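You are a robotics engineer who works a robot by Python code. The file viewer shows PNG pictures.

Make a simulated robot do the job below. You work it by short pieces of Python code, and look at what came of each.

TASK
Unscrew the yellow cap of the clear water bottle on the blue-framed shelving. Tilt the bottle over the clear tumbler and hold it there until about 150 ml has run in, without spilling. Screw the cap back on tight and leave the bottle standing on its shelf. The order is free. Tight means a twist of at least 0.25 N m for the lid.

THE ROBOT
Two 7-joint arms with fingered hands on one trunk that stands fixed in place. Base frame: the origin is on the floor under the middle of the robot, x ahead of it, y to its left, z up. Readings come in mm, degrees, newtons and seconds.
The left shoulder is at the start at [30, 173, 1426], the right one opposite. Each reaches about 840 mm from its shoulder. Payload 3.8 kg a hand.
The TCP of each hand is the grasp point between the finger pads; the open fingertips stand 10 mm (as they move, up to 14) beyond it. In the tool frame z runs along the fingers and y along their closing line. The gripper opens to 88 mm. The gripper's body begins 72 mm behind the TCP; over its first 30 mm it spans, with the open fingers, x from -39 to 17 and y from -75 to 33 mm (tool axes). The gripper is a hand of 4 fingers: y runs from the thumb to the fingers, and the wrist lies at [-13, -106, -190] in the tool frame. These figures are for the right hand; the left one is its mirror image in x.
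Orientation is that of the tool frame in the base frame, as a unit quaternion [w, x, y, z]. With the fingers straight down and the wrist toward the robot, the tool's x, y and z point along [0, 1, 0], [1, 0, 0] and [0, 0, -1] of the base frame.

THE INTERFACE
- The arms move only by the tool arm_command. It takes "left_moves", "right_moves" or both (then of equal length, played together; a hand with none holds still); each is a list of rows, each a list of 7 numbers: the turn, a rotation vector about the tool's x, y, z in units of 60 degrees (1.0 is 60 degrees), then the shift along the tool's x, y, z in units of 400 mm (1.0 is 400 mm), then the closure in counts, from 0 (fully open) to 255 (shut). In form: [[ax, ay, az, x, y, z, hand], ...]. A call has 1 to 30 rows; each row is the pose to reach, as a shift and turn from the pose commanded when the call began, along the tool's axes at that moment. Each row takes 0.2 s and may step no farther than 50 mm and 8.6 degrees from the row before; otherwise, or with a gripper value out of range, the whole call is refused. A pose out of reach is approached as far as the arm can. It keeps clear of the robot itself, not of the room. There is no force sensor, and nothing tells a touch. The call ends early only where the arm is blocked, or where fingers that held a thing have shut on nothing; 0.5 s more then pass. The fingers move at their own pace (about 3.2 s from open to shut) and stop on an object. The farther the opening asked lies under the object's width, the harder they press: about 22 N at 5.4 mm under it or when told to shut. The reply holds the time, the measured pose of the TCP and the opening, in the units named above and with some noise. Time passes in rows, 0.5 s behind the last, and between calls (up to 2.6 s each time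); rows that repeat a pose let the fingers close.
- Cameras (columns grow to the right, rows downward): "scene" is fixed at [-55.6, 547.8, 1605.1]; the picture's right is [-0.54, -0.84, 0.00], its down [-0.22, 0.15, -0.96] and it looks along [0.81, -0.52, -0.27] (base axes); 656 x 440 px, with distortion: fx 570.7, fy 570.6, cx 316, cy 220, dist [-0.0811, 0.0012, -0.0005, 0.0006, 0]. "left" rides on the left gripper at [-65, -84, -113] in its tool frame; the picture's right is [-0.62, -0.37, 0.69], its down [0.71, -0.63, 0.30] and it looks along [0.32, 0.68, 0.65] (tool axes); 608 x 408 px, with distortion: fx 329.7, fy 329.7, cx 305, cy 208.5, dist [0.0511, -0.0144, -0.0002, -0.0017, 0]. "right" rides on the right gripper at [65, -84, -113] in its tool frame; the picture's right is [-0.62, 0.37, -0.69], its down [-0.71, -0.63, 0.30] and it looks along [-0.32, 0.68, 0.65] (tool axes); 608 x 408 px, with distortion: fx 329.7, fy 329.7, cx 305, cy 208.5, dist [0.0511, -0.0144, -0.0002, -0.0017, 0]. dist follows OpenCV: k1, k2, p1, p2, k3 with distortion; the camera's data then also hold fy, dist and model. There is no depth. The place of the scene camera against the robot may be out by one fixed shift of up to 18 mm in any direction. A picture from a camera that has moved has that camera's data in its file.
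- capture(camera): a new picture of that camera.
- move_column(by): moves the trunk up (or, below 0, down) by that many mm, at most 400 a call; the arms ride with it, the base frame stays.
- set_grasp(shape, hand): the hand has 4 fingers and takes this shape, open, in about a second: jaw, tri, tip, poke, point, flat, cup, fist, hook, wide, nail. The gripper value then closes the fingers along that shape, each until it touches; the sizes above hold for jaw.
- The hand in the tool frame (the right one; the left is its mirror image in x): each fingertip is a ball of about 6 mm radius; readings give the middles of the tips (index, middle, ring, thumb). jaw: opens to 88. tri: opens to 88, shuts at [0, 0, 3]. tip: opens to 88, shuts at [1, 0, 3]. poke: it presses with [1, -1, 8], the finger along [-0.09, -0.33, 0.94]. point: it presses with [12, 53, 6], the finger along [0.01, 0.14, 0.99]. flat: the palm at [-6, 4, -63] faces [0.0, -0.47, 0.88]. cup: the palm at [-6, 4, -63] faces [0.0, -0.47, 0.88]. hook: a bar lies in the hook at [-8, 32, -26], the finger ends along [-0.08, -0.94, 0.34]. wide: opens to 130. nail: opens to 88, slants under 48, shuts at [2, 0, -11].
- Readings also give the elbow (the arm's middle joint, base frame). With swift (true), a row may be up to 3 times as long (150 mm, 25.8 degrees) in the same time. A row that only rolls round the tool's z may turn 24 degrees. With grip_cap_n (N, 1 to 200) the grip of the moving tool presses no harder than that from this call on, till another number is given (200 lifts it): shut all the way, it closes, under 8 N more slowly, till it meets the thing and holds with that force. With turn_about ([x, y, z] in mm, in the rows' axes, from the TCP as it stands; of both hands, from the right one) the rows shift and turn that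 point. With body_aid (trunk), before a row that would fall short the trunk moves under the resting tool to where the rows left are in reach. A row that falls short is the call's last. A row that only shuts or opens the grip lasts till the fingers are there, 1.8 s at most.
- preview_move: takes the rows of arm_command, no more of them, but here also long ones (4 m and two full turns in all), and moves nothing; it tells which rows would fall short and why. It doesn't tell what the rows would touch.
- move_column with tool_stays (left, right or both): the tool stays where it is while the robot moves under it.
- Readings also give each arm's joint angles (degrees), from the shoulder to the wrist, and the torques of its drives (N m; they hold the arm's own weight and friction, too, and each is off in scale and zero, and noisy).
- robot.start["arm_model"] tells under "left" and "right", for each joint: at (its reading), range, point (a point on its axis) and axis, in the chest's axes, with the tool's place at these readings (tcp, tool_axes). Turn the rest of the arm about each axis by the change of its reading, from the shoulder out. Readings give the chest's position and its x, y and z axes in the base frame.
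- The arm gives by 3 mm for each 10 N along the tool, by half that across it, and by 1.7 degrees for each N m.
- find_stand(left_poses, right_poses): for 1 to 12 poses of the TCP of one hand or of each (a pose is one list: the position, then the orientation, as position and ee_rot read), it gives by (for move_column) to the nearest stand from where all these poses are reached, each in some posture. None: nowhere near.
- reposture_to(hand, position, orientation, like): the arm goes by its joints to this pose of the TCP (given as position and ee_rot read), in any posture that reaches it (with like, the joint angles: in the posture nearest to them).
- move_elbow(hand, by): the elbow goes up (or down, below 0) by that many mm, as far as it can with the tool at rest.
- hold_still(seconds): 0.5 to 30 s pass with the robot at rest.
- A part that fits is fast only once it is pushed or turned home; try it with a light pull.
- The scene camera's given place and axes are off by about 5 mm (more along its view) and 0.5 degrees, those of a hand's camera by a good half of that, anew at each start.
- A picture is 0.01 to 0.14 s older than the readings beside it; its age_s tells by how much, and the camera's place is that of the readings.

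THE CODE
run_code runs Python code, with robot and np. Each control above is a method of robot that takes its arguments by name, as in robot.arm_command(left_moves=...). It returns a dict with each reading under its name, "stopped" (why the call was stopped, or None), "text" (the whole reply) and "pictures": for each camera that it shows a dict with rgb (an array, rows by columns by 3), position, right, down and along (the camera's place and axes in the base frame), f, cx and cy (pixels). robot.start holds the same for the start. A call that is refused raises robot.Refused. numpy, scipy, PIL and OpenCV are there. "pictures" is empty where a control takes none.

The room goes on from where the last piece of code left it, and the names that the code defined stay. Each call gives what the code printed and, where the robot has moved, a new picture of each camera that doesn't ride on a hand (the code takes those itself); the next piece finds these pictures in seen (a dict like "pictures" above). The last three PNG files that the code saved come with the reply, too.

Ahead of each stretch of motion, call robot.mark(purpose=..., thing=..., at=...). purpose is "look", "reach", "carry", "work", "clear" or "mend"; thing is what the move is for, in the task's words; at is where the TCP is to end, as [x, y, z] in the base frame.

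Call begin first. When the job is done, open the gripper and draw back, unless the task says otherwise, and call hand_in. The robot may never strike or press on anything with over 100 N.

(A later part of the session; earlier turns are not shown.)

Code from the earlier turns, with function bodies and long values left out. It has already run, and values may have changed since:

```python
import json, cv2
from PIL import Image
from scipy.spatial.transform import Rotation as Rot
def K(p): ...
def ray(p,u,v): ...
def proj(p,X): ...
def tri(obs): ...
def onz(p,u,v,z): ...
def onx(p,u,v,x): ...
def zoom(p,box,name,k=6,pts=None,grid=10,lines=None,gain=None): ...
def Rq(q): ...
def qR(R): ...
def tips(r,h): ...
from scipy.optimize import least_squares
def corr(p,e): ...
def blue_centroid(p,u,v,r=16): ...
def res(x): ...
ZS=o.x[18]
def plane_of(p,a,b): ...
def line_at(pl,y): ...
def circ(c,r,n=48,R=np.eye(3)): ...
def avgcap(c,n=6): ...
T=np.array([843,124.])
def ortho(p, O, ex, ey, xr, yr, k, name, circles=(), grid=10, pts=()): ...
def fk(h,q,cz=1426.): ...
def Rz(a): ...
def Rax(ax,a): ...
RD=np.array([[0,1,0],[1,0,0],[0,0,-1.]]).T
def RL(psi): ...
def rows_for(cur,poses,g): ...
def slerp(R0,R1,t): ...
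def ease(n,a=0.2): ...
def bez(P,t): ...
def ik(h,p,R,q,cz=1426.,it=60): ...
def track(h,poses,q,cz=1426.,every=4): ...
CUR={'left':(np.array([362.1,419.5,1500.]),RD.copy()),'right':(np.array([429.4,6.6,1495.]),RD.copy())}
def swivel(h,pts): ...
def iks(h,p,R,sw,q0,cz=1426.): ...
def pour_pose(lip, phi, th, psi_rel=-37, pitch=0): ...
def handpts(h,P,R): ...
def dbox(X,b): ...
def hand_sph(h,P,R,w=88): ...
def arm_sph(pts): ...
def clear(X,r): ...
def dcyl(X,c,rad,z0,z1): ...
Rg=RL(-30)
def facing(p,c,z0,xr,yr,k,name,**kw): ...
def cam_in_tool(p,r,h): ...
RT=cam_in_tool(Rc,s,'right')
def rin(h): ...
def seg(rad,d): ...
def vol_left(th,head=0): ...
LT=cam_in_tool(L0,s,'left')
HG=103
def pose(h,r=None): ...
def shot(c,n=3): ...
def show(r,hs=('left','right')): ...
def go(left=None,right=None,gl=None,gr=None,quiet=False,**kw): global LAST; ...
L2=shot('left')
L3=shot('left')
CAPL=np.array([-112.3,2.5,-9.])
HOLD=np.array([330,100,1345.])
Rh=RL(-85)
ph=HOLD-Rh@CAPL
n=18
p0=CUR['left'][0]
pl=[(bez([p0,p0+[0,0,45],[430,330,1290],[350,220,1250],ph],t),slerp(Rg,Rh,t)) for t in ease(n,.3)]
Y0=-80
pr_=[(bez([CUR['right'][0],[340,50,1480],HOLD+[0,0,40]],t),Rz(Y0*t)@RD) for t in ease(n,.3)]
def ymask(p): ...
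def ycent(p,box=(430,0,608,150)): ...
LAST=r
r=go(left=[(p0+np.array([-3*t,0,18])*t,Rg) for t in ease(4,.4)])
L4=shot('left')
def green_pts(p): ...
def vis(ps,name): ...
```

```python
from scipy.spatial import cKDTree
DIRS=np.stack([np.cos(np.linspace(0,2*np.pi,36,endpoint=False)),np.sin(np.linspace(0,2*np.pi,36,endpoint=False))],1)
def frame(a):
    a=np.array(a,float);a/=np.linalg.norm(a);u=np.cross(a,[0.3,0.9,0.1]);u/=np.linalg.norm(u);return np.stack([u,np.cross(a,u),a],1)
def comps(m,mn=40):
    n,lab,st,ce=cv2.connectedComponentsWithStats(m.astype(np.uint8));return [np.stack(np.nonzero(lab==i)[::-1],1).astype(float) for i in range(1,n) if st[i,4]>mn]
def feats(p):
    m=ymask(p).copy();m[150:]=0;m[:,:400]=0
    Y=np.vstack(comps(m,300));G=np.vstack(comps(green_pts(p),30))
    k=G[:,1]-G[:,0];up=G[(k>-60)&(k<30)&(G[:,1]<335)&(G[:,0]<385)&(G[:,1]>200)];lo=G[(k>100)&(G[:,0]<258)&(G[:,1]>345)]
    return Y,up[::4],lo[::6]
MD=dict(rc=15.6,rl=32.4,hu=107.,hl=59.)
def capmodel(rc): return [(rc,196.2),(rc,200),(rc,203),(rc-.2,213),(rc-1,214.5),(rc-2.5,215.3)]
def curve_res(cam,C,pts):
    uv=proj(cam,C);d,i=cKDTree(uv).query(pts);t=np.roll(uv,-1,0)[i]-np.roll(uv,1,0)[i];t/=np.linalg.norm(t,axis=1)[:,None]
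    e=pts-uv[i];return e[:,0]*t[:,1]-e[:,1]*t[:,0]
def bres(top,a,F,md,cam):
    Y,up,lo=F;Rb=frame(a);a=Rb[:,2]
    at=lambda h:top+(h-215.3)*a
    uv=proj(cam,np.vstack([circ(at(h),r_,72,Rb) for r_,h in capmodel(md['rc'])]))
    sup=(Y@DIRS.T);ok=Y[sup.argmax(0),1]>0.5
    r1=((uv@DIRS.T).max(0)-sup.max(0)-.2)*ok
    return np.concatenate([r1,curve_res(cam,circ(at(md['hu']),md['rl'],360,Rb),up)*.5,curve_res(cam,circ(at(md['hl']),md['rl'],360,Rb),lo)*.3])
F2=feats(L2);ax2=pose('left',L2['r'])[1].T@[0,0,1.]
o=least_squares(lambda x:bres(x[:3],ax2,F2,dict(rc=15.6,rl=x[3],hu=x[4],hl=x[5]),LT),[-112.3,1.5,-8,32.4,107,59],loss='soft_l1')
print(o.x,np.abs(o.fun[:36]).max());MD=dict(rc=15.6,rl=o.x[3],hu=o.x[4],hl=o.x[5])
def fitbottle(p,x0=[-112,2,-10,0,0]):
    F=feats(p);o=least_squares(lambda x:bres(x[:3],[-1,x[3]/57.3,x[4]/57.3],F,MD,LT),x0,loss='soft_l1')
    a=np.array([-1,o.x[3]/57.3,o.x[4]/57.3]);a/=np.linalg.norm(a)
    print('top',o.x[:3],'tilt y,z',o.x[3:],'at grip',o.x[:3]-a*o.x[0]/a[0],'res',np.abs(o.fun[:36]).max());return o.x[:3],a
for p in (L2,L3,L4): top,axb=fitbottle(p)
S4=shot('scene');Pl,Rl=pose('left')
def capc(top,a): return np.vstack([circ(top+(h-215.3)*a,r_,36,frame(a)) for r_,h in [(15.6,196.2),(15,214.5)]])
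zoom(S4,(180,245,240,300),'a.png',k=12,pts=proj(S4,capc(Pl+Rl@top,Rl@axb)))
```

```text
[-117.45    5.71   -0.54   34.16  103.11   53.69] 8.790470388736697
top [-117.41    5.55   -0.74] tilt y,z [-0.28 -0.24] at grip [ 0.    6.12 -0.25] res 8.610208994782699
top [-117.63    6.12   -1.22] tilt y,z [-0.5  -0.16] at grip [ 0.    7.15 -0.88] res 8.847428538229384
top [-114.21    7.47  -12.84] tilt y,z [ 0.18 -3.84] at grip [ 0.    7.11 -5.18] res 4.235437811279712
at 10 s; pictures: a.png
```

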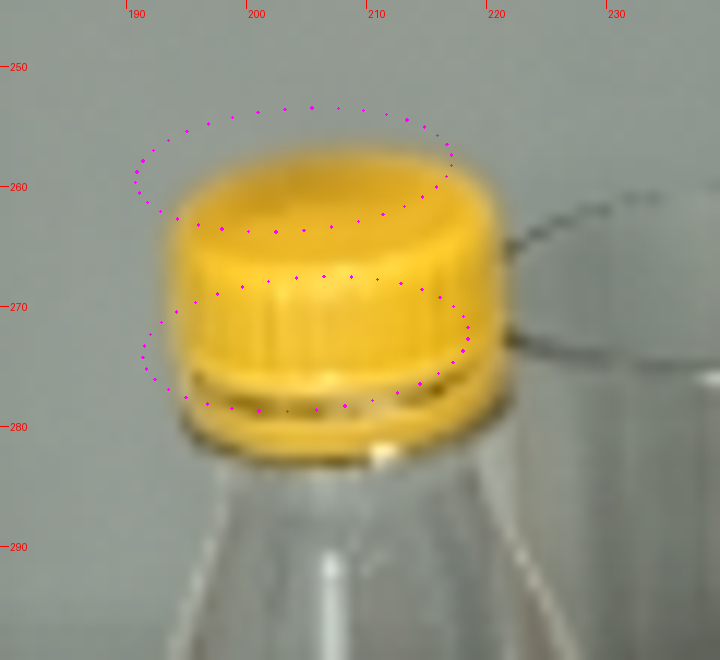

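```python
UPD=np.array([0.6,-0.8]);SD=np.array([0.8,0.6])
def ring_edge(Y):
    s_=Y@SD;u=Y@UPD;out=[]
    for b in np.arange(s_.min()+10,s_.max()-10,3):
        k=np.abs(s_-b)<.8;i=np.argmin(u[k]);out.append(Y[k][i]-.3*UPD)
    return np.array(out)
def bres(top,a,F,md,cam,cap=True):
    Y,up,lo=F;Rb=frame(a);a=Rb[:,2]
    at=lambda h:top+(h-215.3)*a
    mod=capmodel(md['rc']) if cap else [(md['rc'],196.2),(md['rc'],200),(md['rc']-.5,200.6)]
    uv=proj(cam,np.vstack([circ(at(h),r_,72,Rb) for r_,h in mod]))
    sup=(Y@DIRS.T);ok=(Y[sup.argmax(0),1]>0.5)&(DIRS@UPD>-0.15)
    r1=((uv@DIRS.T).max(0)-sup.max(0)-.2)*ok
    C=circ(at(196.2),md['rc']-.3,360,Rb);near=((C-at(196.2))@(cam['position']-at(196.2)))>0
    i0=np.nonzero(near&~np.roll(near,1))[0][0];C=np.roll(C,-i0,0)[:near.sum()]
    return np.concatenate([r1,curve_res(cam,C,ring_edge(Y))*.6,curve_res(cam,circ(at(md['hu']),md['rl'],360,Rb),up)*.5,curve_res(cam,circ(at(md['hl']),md['rl'],360,Rb),lo)*.3])
for rc in (15.2,15.6):
    o=least_squares(lambda x:bres(x[:3],ax2,F2,dict(rc=rc,rl=x[3],hu=x[4],hl=x[5]),LT),[-112.3,1.5,-8,32.4,107,59],loss='soft_l1')
    P2,R2=pose('left',L2['r']);print(o.x,np.abs(o.fun[:36]).max(),np.abs(o.fun).max(),P2+R2@o.x[:3])
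MD=dict(rc=15.6,rl=o.x[3],hu=o.x[4],hl=o.x[5])
for p in (L2,L3,L4): top,axb=fitbottle(p)
zoom(S4,(180,245,240,300),'a.png',k=12,pts=proj(S4,capc(Pl+Rl@top,Rl@axb)))
```

```text
[-113.29   -0.28   -8.46   31.81  111.31   65.3 ] 1.8333080659884786 1.8333080659884786 [ 542.34  303.21 1363.6 ]
[-113.57    0.56   -7.36   32.13  110.46   63.98] 2.561390478879434 2.561390478879434 [ 543.71  303.39 1363.88]
top [-113.57    0.56   -7.39] tilt y,z [-0.08 -0.11] at grip [ 0.    0.71 -7.18] res 2.5774872771552735
top [-113.71    1.11   -7.96] tilt y,z [-0.29 -0.23] at grip [ 0.    1.68 -7.51] res 3.734486639038596
top [-110.64    2.28  -18.77] tilt y,z [ 0.29 -3.74] at grip [  0.     1.71 -11.55] res 2.3898980828044953
at 10 s; pictures: a.png
```

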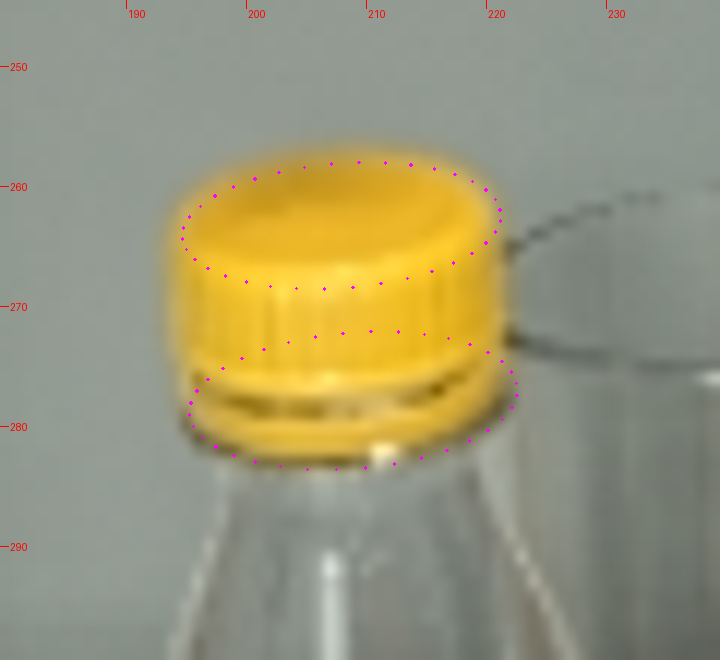

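```python
LAST=robot.hold_still(seconds=1.0);show(LAST,['left'])
L5=shot('left');print(ycent(L4),ycent(L5));top,axb=fitbottle(L5)
```

```text
t 11.1 stopped None chest [0.4, 0.4, 1424.8]
left [ 547.8  297.7 1268.2] err [ 1.1 -0.5 -0.5] [-0.08  0.02 -0.08] w 46.8 elb [157.4, 472.1, 1435.6]
  q [70.2, 65.7, 45.9, 121.3, -34.8, -65.4, 38.4] tau [-4.03, -13.02, 6.89, 0.04, -1.1, -1.11, 0.11]
  tips [[-4.2, 32.3, 3.1], [9.4, 31.4, 3.1], [23.3, 32.7, -0.4], [-0.7, -29.4, 1.5]]
(np.float64(500.5), np.float64(45.7), 6970) (np.float64(500.6), np.float64(45.8), 6955)
top [-110.65    2.21  -18.8 ] tilt y,z [ 0.1  -3.66] at grip [  0.     2.01 -11.73] res 2.4526329668465108
at 11 s; pictures: scene
```

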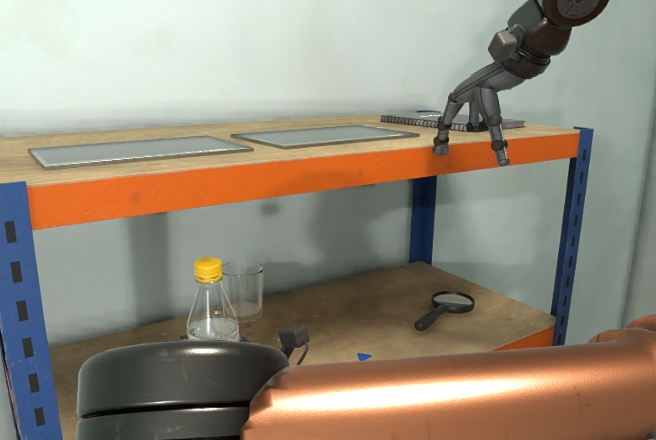

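```python
def align(a,b):
    a=np.array(a,float)/np.linalg.norm(a);b=np.array(b,float)/np.linalg.norm(b);c=np.cross(a,b);n=np.linalg.norm(c)
    return np.eye(3) if n<1e-9 else Rot.from_rotvec(c/n*np.arctan2(n,a@b)).as_matrix()
Rh=RL(-85)@align(axb,[-1,0,0]);ph=HOLD-Rh@top
n=16;p0=CUR['left'][0]
pl=[(bez([p0,[440,325,1290],[350,220,1255],ph],t),slerp(Rg,Rh,t)) for t in ease(n,.3)]
pr_=[(bez([CUR['right'][0],[340,50,1490],HOLD+[0,0,35]],t),Rz(Y0*t)@RD) for t in ease(n,.3)]
robot.mark(purpose='carry',thing='clear water bottle',at=[float(v) for v in ph])
r=go(left=pl,right=pr_,gr=100)
L6=shot('left');R6=shot('right');S6=shot('scene');top,axb=fitbottle(L6)
Pl,Rl=pose('left');capw=Pl+Rl@top;aw=Rl@axb;print(capw,aw*57.3)
zoom(L6,(0,0,608,408),'a.png',k=2,grid=50,pts=proj(L6,tips(LAST,'right')))
zoom(R6,(0,0,608,408),'b.png',k=2,grid=50,pts=np.vstack([proj(R6,capc(capw,aw)),proj(R6,tips(LAST,'right')),proj(R6,tips(LAST,'left'))]))
```

```text
t 15.3 stopped None chest [0.2, 0.4, 1424.8]
left [ 327.6   87.4 1234.6] err [-1.4 -0.8  1.2] [0.24 0.07 0.05] w 46.4 elb [126.5, 483.1, 1424.3]
  q [75.7, 65.6, 31.9, 140.8, -88.1, -40.8, 51.9] tau [-2.58, -9.72, 4.72, 3.04, -0.57, -1.46, 0.12]
  tips [[-4.2, 32.3, 3.1], [9.4, 31.4, 3.1], [24.4, 32.6, 0.1], [0.6, -29.9, 3.2]]
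right [ 331.1   98.5 1380.5] err [ 1.1 -1.5  0.5] [ 0.12 -0.1   0.21] w 53.8 elb [132.3, -20.6, 1690.5]
  q [-69.0, 46.6, -18.5, 92.1, -24.4, 86.6, 140.7] tau [-2.03, -11.03, -0.24, -3.41, -0.49, 0.32, -0.07]
  tips [[6.9, 33.4, 3.1], [-7.3, 33.2, 2.6], [-20.5, -6.0, -46.2], [-0.1, -32.5, 3.0]]
top [-110.54    3.78  -19.2 ] tilt y,z [ 1.17 -3.99] at grip [  0.     1.53 -11.5 ] res 1.0432896170794492
[ 330.23   99.32 1346.2 ] [ 1.1   0.18 57.29]
at 15 s; pictures: scene, a.png, b.png
```

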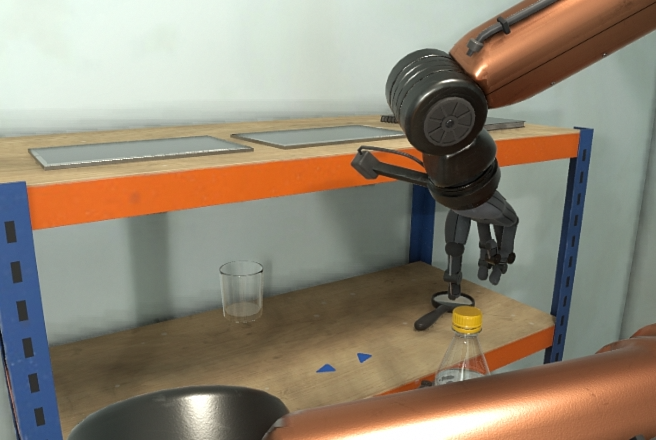

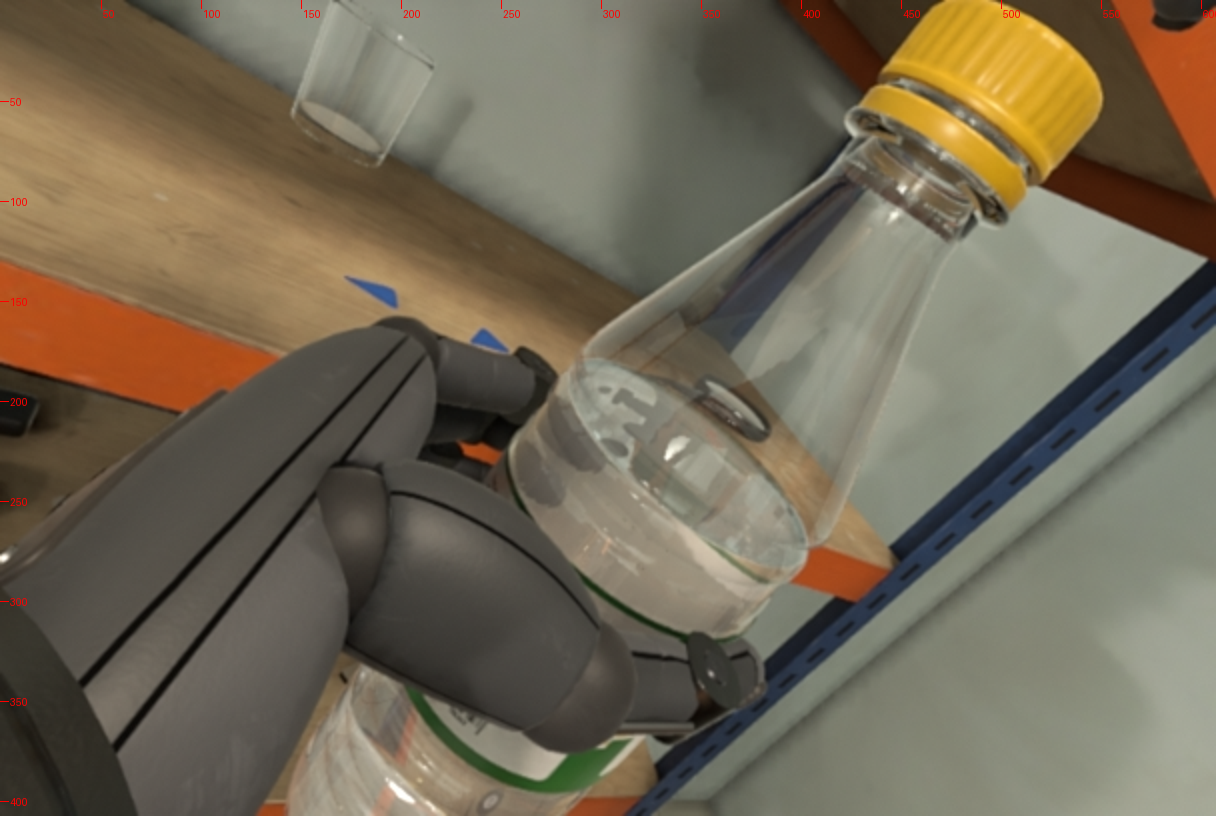

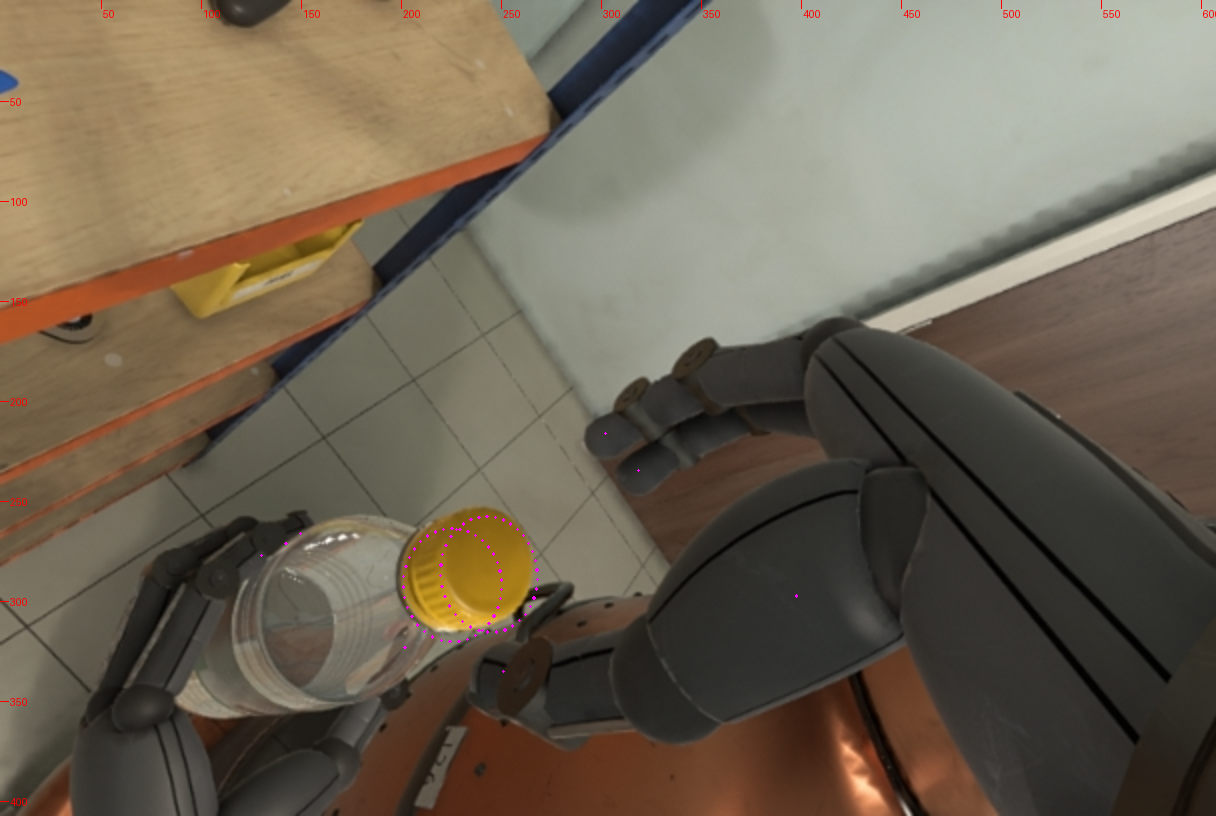

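```python
def ycomp(p,uv):
    m=ymask(p);m=cv2.morphologyEx(m.astype(np.uint8),cv2.MORPH_CLOSE,np.ones((5,5),np.uint8))
    return min(comps(m,100),key=lambda c:np.linalg.norm(c.mean(0)-uv))
def sil_res(p,Y,top,a,mod=None):
    Rb=frame(a);uv=proj(p,np.vstack([circ(top+(h-215.3)*Rb[:,2],r_,72,Rb) for r_,h in (mod or capmodel(15.6))]))
    return (uv@DIRS.T).max(0)-(Y@DIRS.T).max(0)-.2
Yr=ycomp(R6,[235,285]);Ys=ycomp(S6,[467,320])
o=least_squares(lambda x:sil_res(R6,Yr,x,aw),capw);print('right only',o.x,np.abs(o.fun).max())
o=least_squares(lambda x:np.r_[sil_res(R6,Yr,x,aw),sil_res(S6,Ys,x,aw)],capw);print('right+scene',o.x,np.abs(o.fun).max())
Pr,Rr_=pose('right');print('in right tool',Rr_.T@(o.x-Pr),'fk',fk('right',LAST['right_joint angles'],1424.8)[0],fk('left',LAST['left_joint angles'],1424.8)[0])
zoom(S6,(425,250,525,345),'a.png',k=10,pts=np.vstack([proj(S6,capc(capw,aw)),proj(S6,tips(LAST,'right'))]))
zoom(R6,(190,195,350,370),'b.png',k=6,pts=np.vstack([proj(R6,capc(o.x,aw)),proj(R6,tips(LAST,'right'))]))
facing(L6,T,ZS,(-60,60),(-20,120),7,'c.png')
print(proj(L6,tips(LAST,'right')))
```

```text
right only [ 332.26   97.57 1345.01] 1.460309657894004
right+scene [ 332.54   98.06 1345.65] 1.6651470372166728
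in right tool [ 1.26  0.75 34.85] fk [ 329.98   99.15 1380.28] [ 329.02   87.61 1234.21]
view [ 0.99 -0.11  0.  ] right [-0.11 -0.99  0.  ] cam [ 237.23  191.   1306.01]
[[ 589.75   -8.75]
 [ 632.43   -0.38]
 [ 745.58 -193.53]
 [ 585.93 -199.45]]
at 15 s; pictures: a.png, b.png, c.png
```

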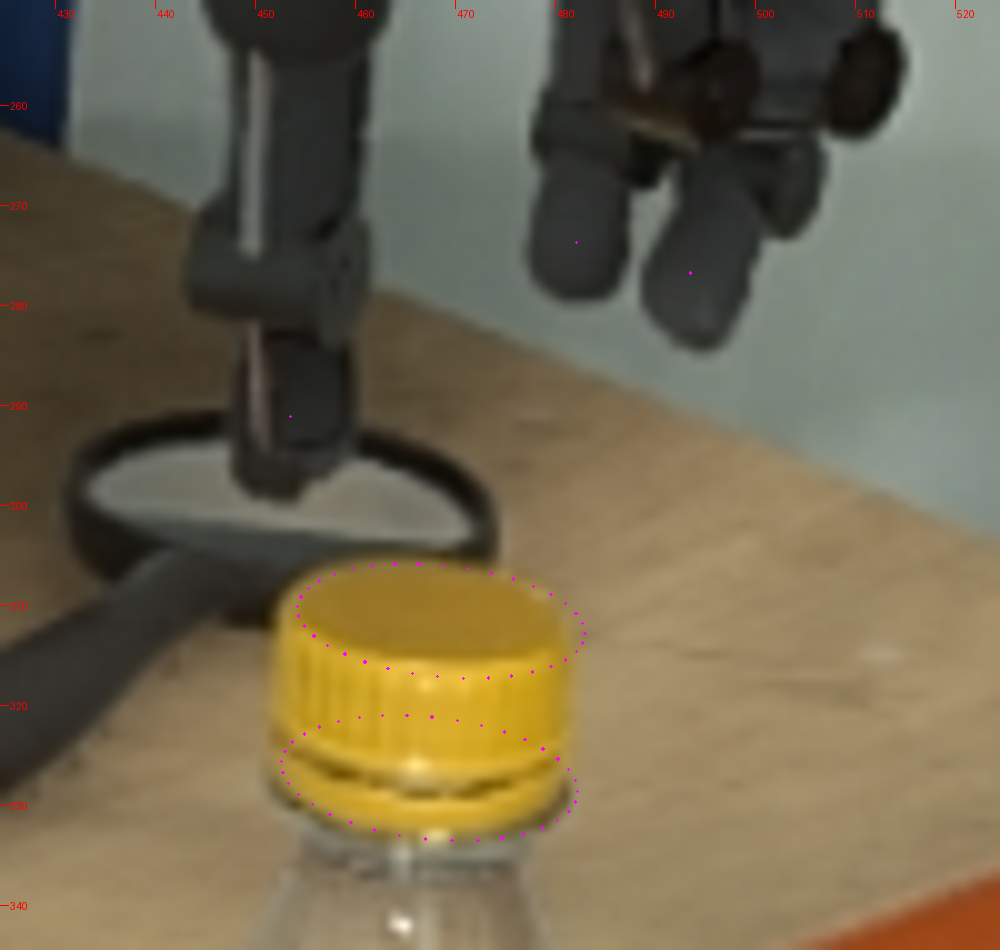

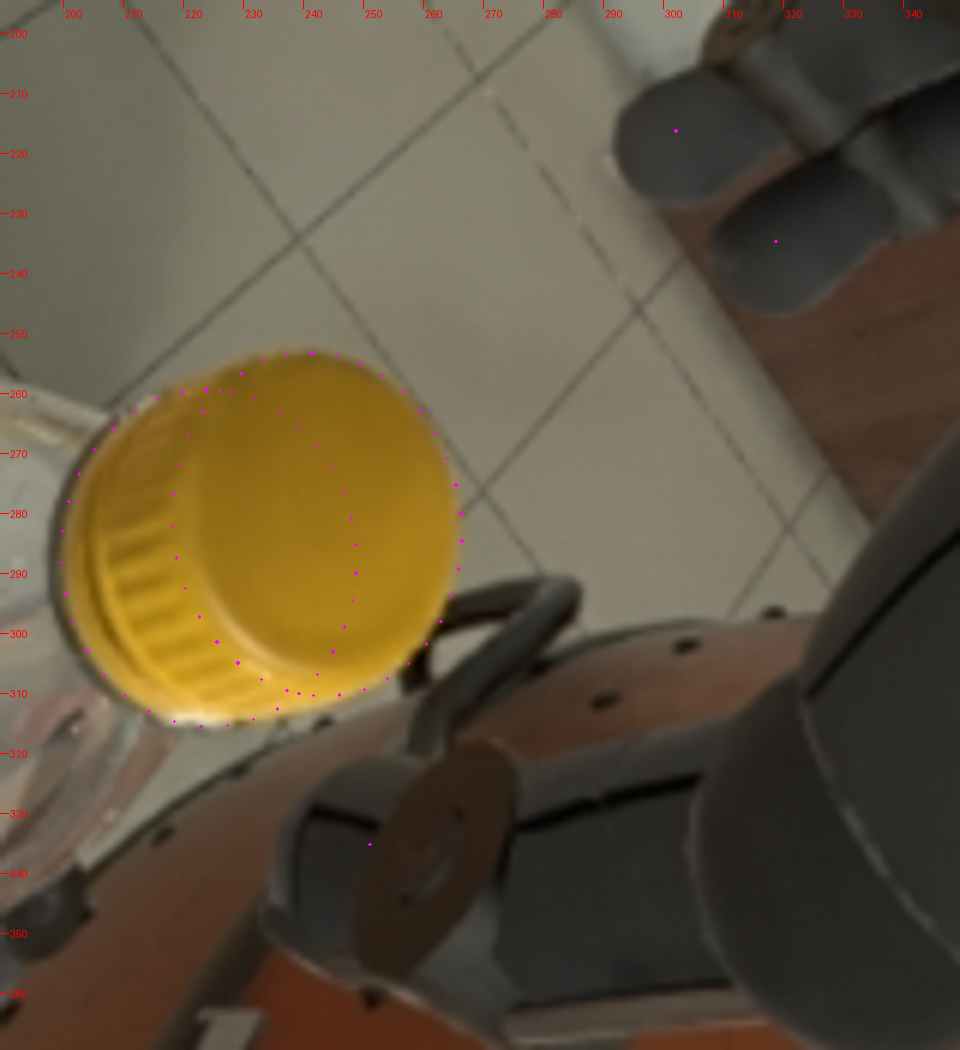

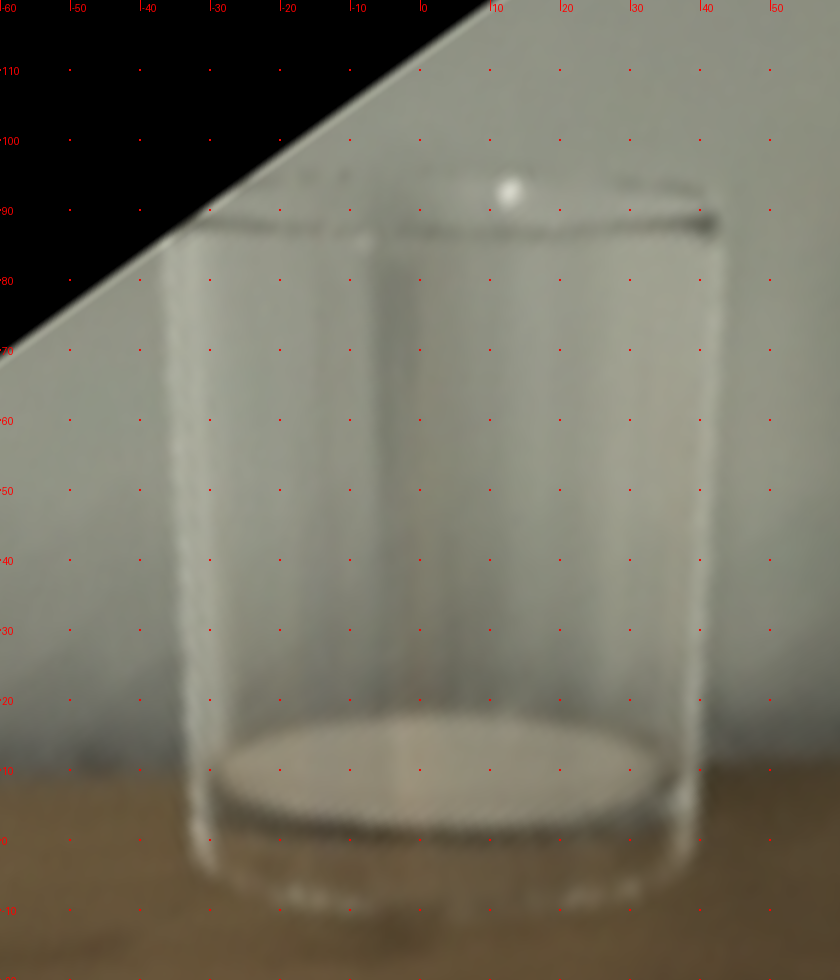

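```python
p0,R0=CUR['right'];pt=p0+R0@np.array([1.2,0.3,38.])
pl0,Rl0=CUR['left'];cL=pl0+Rl0@top;Rfix=align(aw,[0,0,1])
n=5
pl=[(cL-(slerp(np.eye(3),Rfix,t)@Rl0)@top,slerp(np.eye(3),Rfix,t)@Rl0) for t in ease(n,.4)]
robot.mark(purpose='reach',thing='yellow cap',at=[float(v) for v in pt])
r=go(left=pl,right=[(p0+(pt-p0)*t,R0) for t in ease(n,.4)],gr=120)
L7=shot('left');R7=shot('right');S7=shot('scene')
def three(Lp,Rp,Sp,name='a.png',k=4):
    ims=[Image.fromarray(Lp['rgb']).crop((388,0,608,170)).resize((220*k,170*k),Image.BICUBIC),Image.fromarray(Rp['rgb']).crop((200,195,360,365)).resize((160*k,170*k),Image.BICUBIC)]
    W=Image.new('RGB',(380*k,170*k+480));W.paste(ims[0],(0,0));W.paste(ims[1],(220*k,0))
    W.paste(Image.fromarray(Sp['rgb']).crop((417,275,517,355)).resize((600,480),Image.BICUBIC),(0,170*k));W.paste(Image.fromarray(Lp['rgb']).resize((715,480),Image.BICUBIC),(620,170*k));W.save(name)
three(L7,R7,S7)
```

```text
t 16.6 stopped None chest [0.2, 0.5, 1424.8]
left [ 331.2   87.7 1234.2] err [ 0.  -0.8  0.9] [ 0.05 -0.05  0.18] w 46.4 elb [121.8, 480.5, 1423.2]
  q [75.7, 66.1, 31.9, 140.1, -89.1, -41.4, 51.9] tau [-2.55, -10.02, 4.68, 3.16, -0.56, -1.45, 0.11]
  tips [[-4.2, 32.3, 3.1], [9.4, 31.4, 3.1], [24.4, 32.6, 0.1], [0.6, -29.9, 3.2]]
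right [ 331.8  100.1 1341.2] err [ 0.6  0.2 -0.8] [ 0.12 -0.1   0.21] w 45.4 elb [140.3, -7.3, 1682.6]
  q [-68.2, 49.8, -18.5, 94.7, -24.1, 81.1, 142.7] tau [-1.95, -11.16, -0.31, -3.37, -0.51, 0.26, -0.03]
  tips [[6.2, 28.9, 2.7], [-7.2, 29.3, 3.0], [-22.0, -5.8, -47.4], [0.2, -30.2, 1.5]]
at 17 s; pictures: scene, a.png
```

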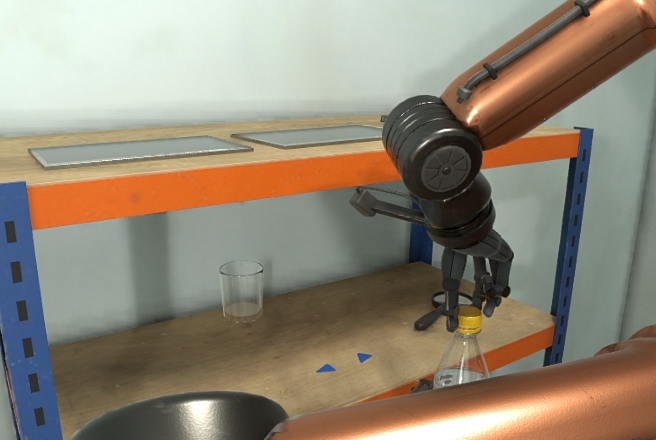

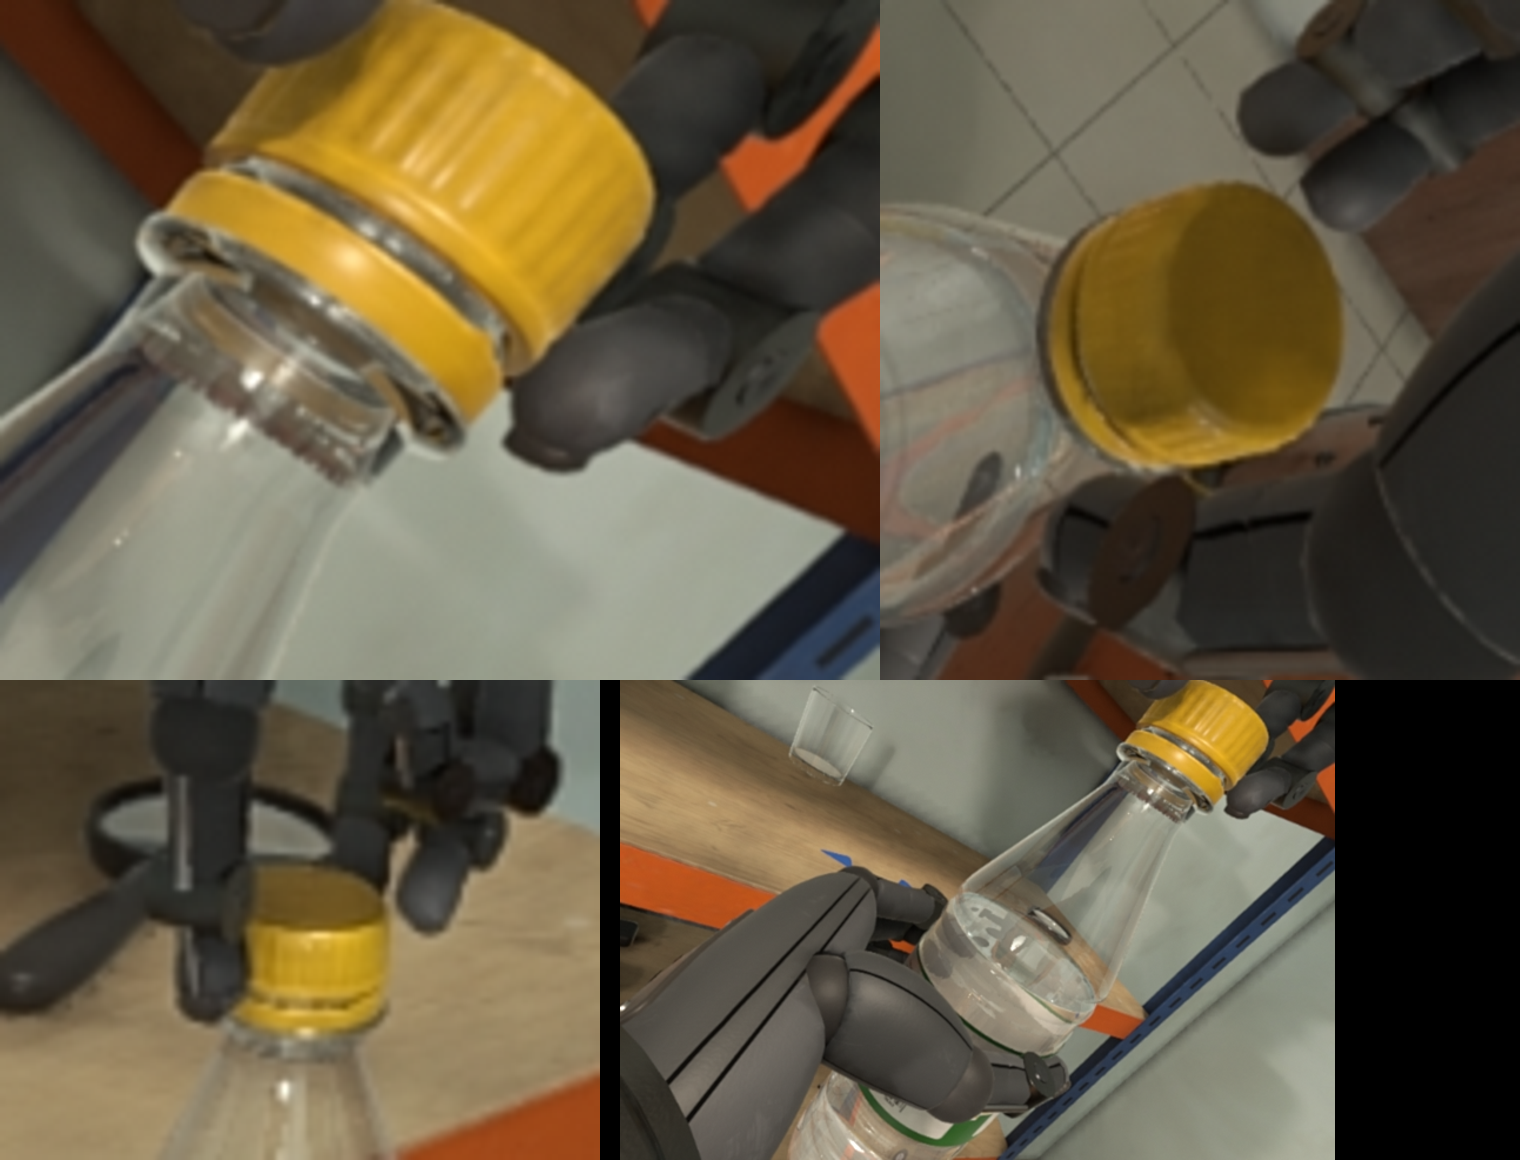

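```python
def capinright(p,x0=[0,0,-3.]):
    Y=ycomp(p,[280,275]);o=least_squares(lambda x:sil_res(RT,Y,x,[0,0,-1.]),x0,loss='soft_l1');return o.x,np.abs(o.fun).max()
c7,e7=capinright(R7);print(c7,e7)
Ys=ycomp(S7,[467,320]);Yr=ycomp(R7,[280,275]);okS=DIRS[:,0]>-0.3
o=least_squares(lambda x:np.r_[sil_res(R7,Yr,x,[0,0,1.]),sil_res(S7,Ys,x,[0,0,1.])*okS],capw,loss='soft_l1');Pr,Rr_=pose('right');c7b=Rr_.T@(o.x-Pr);print(o.x,c7b)
if np.abs((c7+c7b)/2-[0,0.3,-3]).max()<1.5:
    r=go(right=[CUR['right']],gr=255)
    L8=shot('left');R8=shot('right');S8=shot('scene');three(L8,R8,S8)
```

```text
[-1.   -0.17 -2.88] 1.4477314569601731
[ 331.28  100.91 1345.27] [-0.36 -0.89 -4.07]
t 18.3 stopped None chest [0.2, 0.4, 1424.8]
left [ 331.2   87.7 1234.3] err [ 0.  -0.8  1. ] [ 0.05 -0.05  0.18] w 46.9 elb [121.8, 480.5, 1423.2]
  q [75.7, 66.1, 31.9, 140.1, -89.2, -41.4, 51.9] tau [-2.67, -10.07, 4.66, 3.03, -0.52, -1.28, 0.08]
  tips [[-4.0, 30.8, 3.5], [9.4, 31.4, 3.1], [24.4, 32.6, 0.1], [0.9, -30.3, 2.6]]
right [ 331.8   99.9 1341.4] err [ 0.6 -0.  -0.6] [ 0.12 -0.1   0.21] w 24.5 elb [140.3, -7.3, 1682.6]
  q [-68.2, 49.8, -18.5, 94.7, -24.1, 81.1, 142.7] tau [-2.22, -10.85, -0.32, -3.5, -0.45, 0.26, -0.03]
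  tips [[7.7, 15.9, 3.7], [-8.9, 19.1, 3.4], [-21.0, -5.9, -50.2], [1.0, -19.7, 2.2]]
at 18 s; pictures: scene, a.png
```

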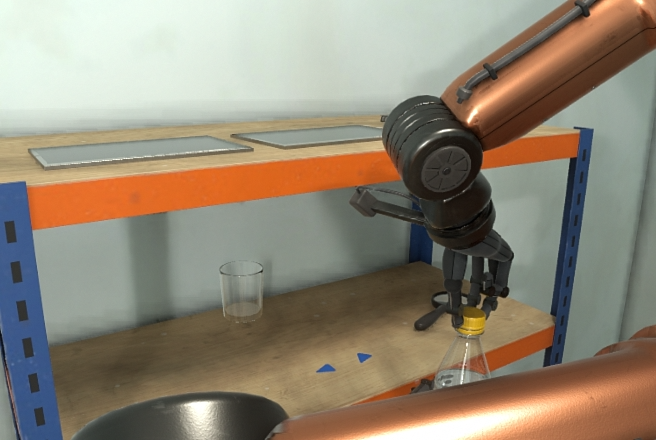

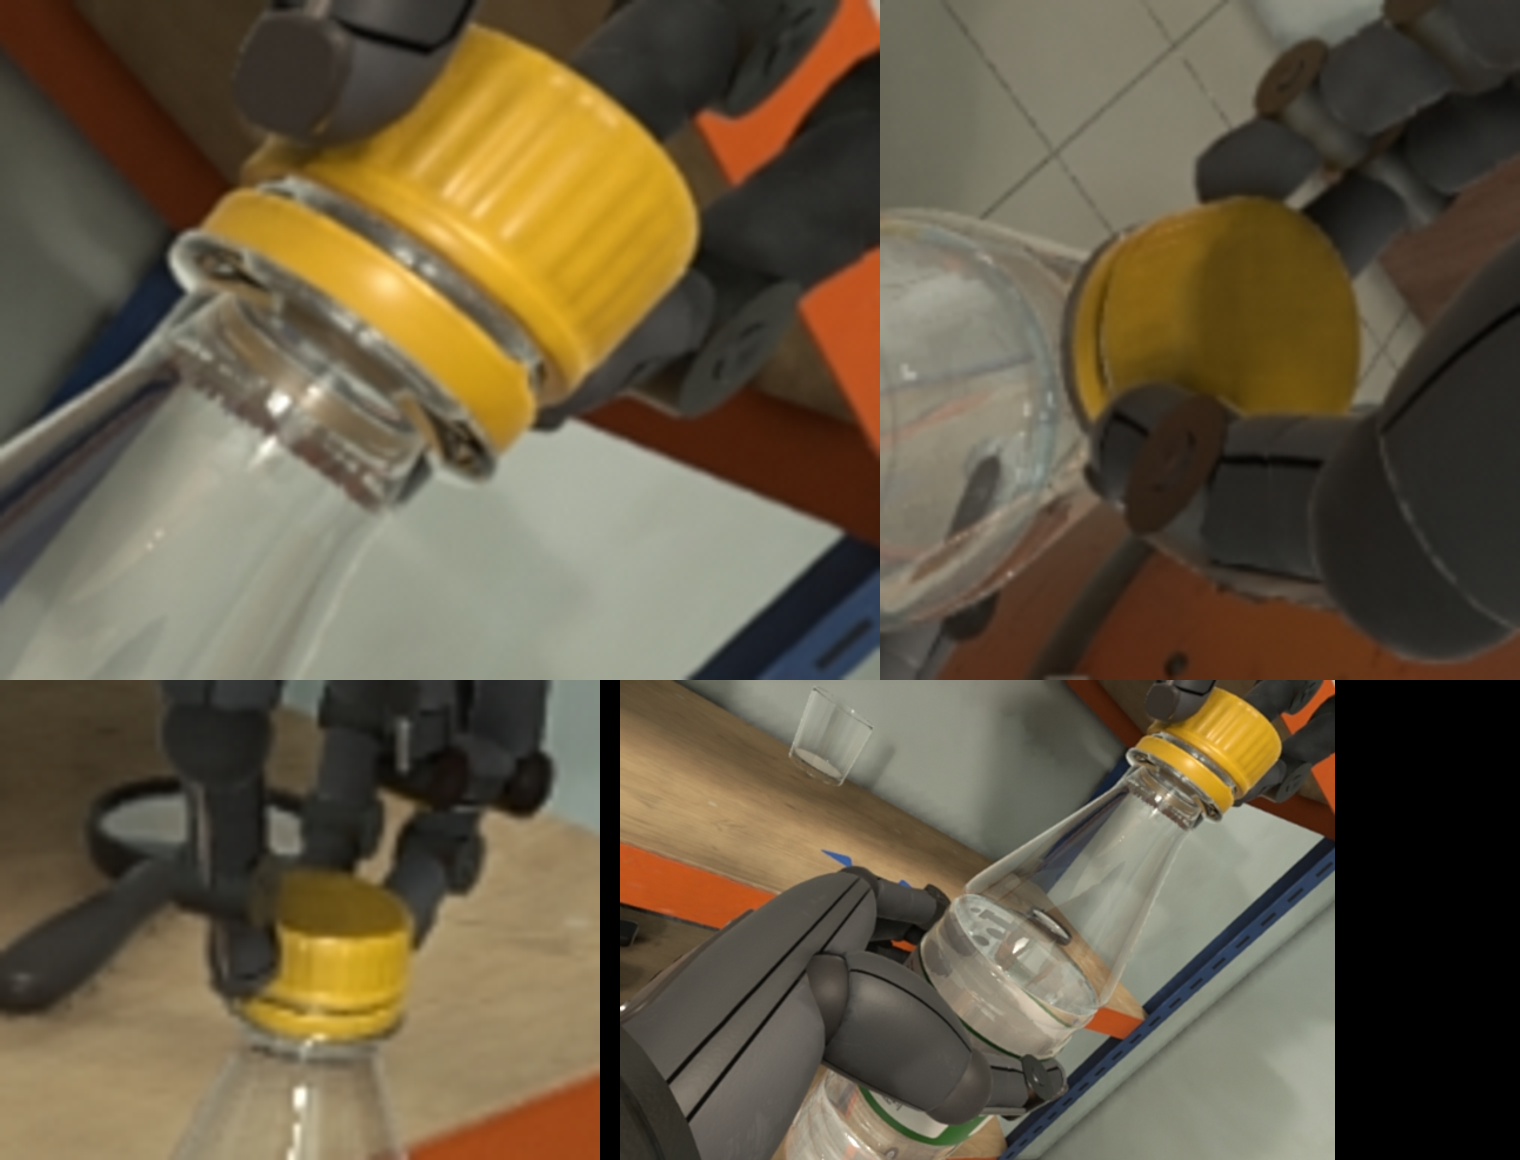

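```python
def tipcentre(r=None):
    t=np.array((r or LAST)['right_fingertips'])[[0,1,3],:2]
    A=2*(t[1:]-t[0]);b=(t[1:]**2).sum(1)-(t[0]**2).sum();c=np.linalg.solve(A,b);return c,np.linalg.norm(t[0]-c)
print(tipcentre())
p0,R0=CUR['right'];AX=p0+R0@np.array([-0.7,-0.5,0]);ZG=p0[2]
cR=np.array([-3.9,-0.5,0])
def turn(y0,y1,n,c0,c1,cR,a=.25):
    return [(c0+(c1-c0)*t-(Rz(y0+(y1-y0)*t)@RD)@cR,Rz(y0+(y1-y0)*t)@RD) for t in ease(n,a)]
robot.mark(purpose='work',thing='yellow cap',at=[float(v) for v in AX])
r=go(right=turn(-80,-20,10,p0+R0@cR,AX+[0,0,.5],cR));YAW=-20
print(tipcentre())
L9=shot('left');R9=shot('right');S9=shot('scene');three(L9,R9,S9)
```

```text
(array([-4.04, -0.32]), np.float64(20.02174547999016))
t 20.8 stopped None chest [0.2, 0.4, 1424.8]
left [ 330.8   87.3 1234.1] err [-0.4 -1.2  0.8] [ 0.06 -0.02 -0.5 ] w 46.4 elb [126.6, 482.8, 1423.9]
  q [75.4, 65.8, 31.9, 139.9, -89.9, -41.2, 52.8] tau [-2.68, -10.25, 4.47, 2.27, -0.35, -1.54, 0.23]
  tips [[-5.5, 30.5, 3.8], [10.1, 31.3, 3.5], [23.3, 32.0, -1.2], [-0.6, -30.5, 3.2]]
right [ 332.6  102.  1342.5] err [ 0.3 -1.8  0. ] [-0.19 -0.13  0.05] w 22.2 elb [110.5, -71.2, 1724.6]
  q [-70.2, 34.9, -14.4, 119.2, -55.0, 49.8, 116.5] tau [-1.21, -9.06, 0.29, -2.99, -0.28, 0.28, -0.11]
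  tips [[7.3, 12.9, 2.6], [-7.3, 19.8, 3.0], [-20.4, -2.7, -54.8], [-9.2, -18.2, 0.6]]
(array([-7.37,  0.76]), np.float64(19.04413918911437))
at 21 s; pictures: scene, a.png
```

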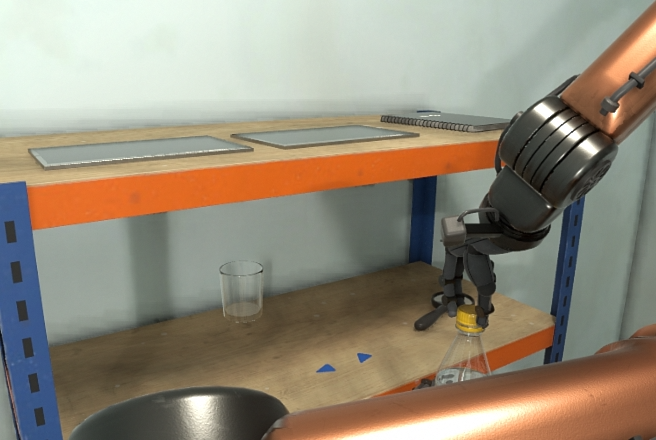

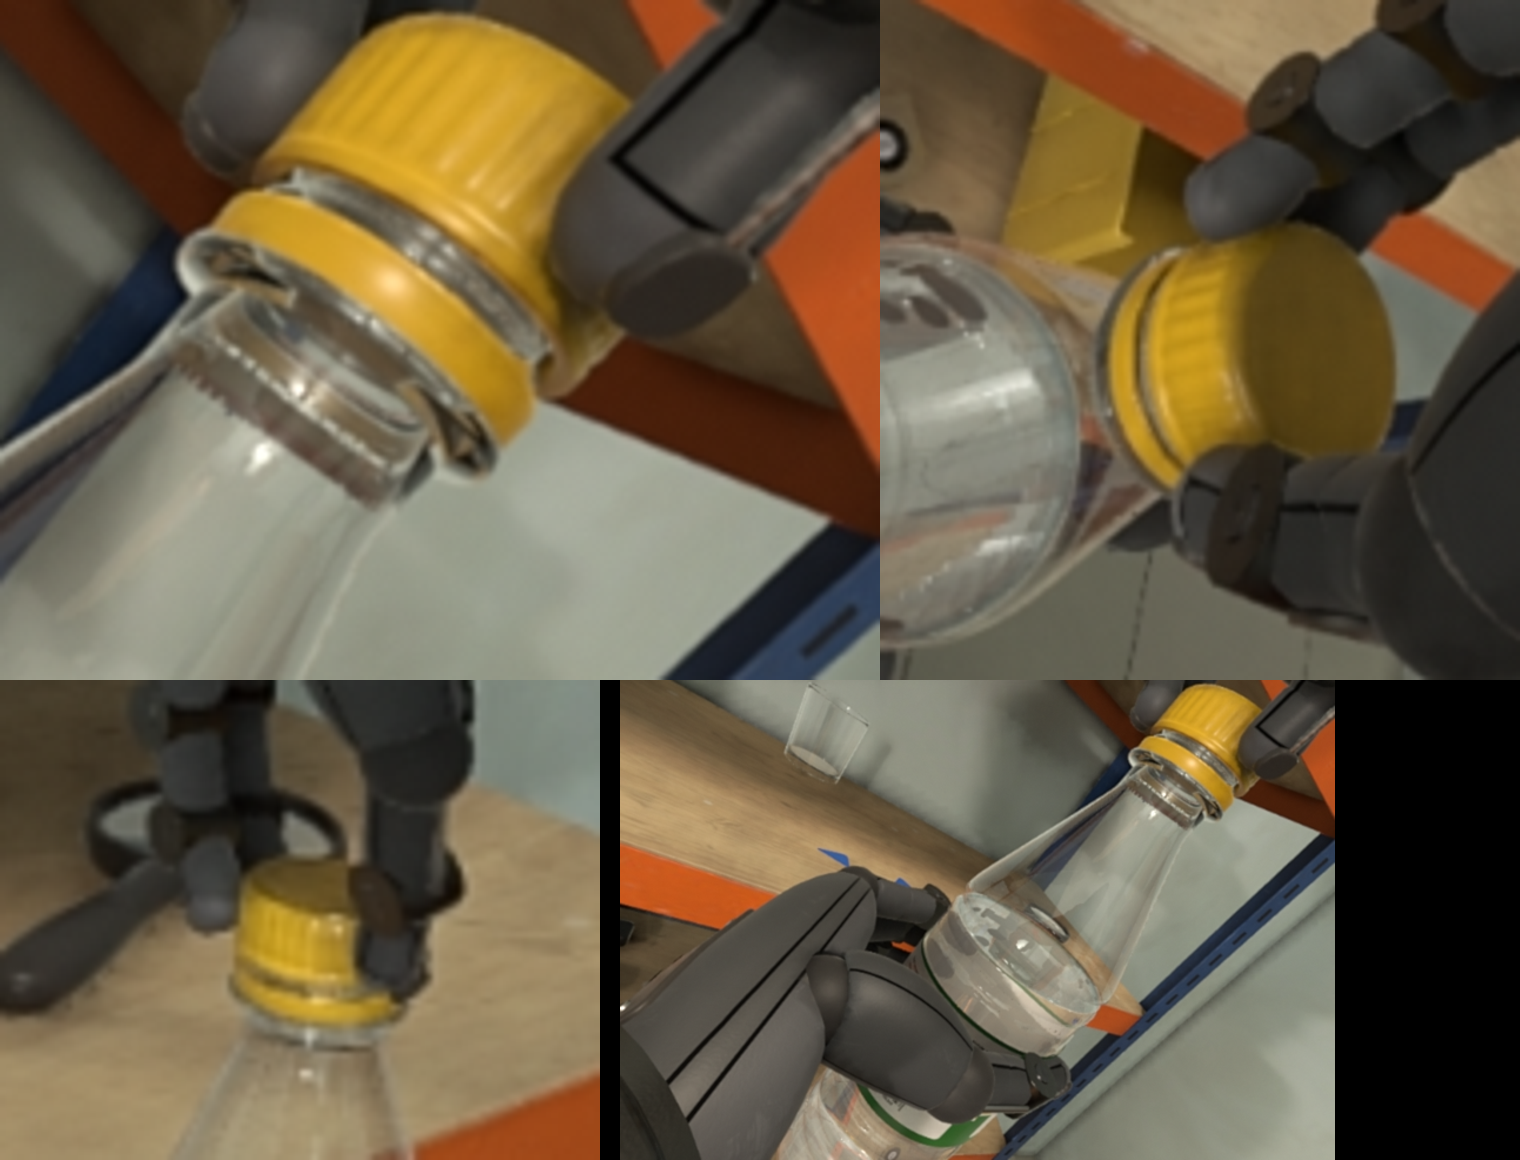

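```python
p0,R0=CUR['right']
cnow=p0+R0@np.array([-8,0.5,0]);print(cnow,AX)
tgt=np.array([cnow[0],cnow[1],ZG+1.0]);
robot.mark(purpose='work',thing='yellow cap',at=[float(v) for v in tgt])
rows=[CUR['right']]+turn(-20,-80,9,p0,tgt,np.zeros(3),a=.15)
r=go(right=rows,gr=115);YAW=-80
L10=shot('left');R10=shot('right');S10=shot('scene');three(L10,R10,S10)
def capmodel2(dz): return [(15.6,196.2-dz),(15.6,200-dz),(15.6,203),(15.4,213),(14.6,214.5),(13.1,215.3)]
def locate(Rp,Sp,dz,okS=DIRS[:,0]>-0.3):
    Yr=ycomp(Rp,[280,275]);Ys=ycomp(Sp,[467,320]);m=capmodel2(dz)
    o=least_squares(lambda x:sil_res(RT,Yr,x,[0,0,-1.],m),[0,0,-3.],loss='soft_l1');c1=o.x;e=np.abs(o.fun).max()
    o=least_squares(lambda x:np.r_[sil_res(Rp,Yr,x,[0,0,1.],m),sil_res(Sp,Ys,x,[0,0,1.],m)*okS],capw,loss='soft_l1');Pr,Rr_=Rp['tcp'];c2=Rr_.T@(o.x-Pr)
    print('cap in right tool',c1,e,c2,'world',o.x);return (c1+c2)/2
c=locate(R10,S10,1.0)
fitbottle(L7);fitbottle(L10)
```

```text
[ 330.     96.09 1342.5 ] [ 330.46  100.28 1342.  ]
t 23.9 stopped None chest [0.4, 0.5, 1424.8]
left [ 331.7   88.1 1233.9] err [ 0.5 -0.4  0.6] [-0.07  0.06  0.18] w 45.4 elb [123.0, 485.0, 1422.5]
  q [75.7, 66.1, 31.9, 139.9, -89.5, -41.4, 52.4] tau [-2.59, -9.89, 4.82, 3.09, -0.56, -1.46, 0.14]
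  tips [[-5.5, 30.5, 3.8], [9.3, 31.3, 2.6], [22.7, 32.2, 0.5], [0.6, -30.9, 1.8]]
right [ 329.5   96.7 1344.3] err [-0.5  0.6  1.3] [ 0.13 -0.22  0.21] w 48.1 elb [133.4, -8.6, 1683.8]
  q [-69.2, 49.4, -19.7, 95.6, -23.6, 80.7, 142.2] tau [-1.67, -10.76, -0.58, -3.49, -0.4, 0.3, -0.03]
  tips [[7.8, 29.8, 4.3], [-6.9, 29.8, 3.0], [-21.2, -5.6, -47.1], [-1.1, -30.8, 1.7]]
cap in right tool [ 0.45 -5.2  -2.18] 1.5088146540548337 [ 0.79 -5.57 -2.57] world [ 329.27  102.32 1346.89]
top [-110.46    3.77  -19.11] tilt y,z [ 1.13 -3.95] at grip [  0.     1.59 -11.49] res 3.1476721350498904
top [-110.52    1.5   -20.79] tilt y,z [ 0.3  -4.43] at grip [  0.     0.91 -12.24] res 9.305598079531325
at 24 s; pictures: scene, a.png
```

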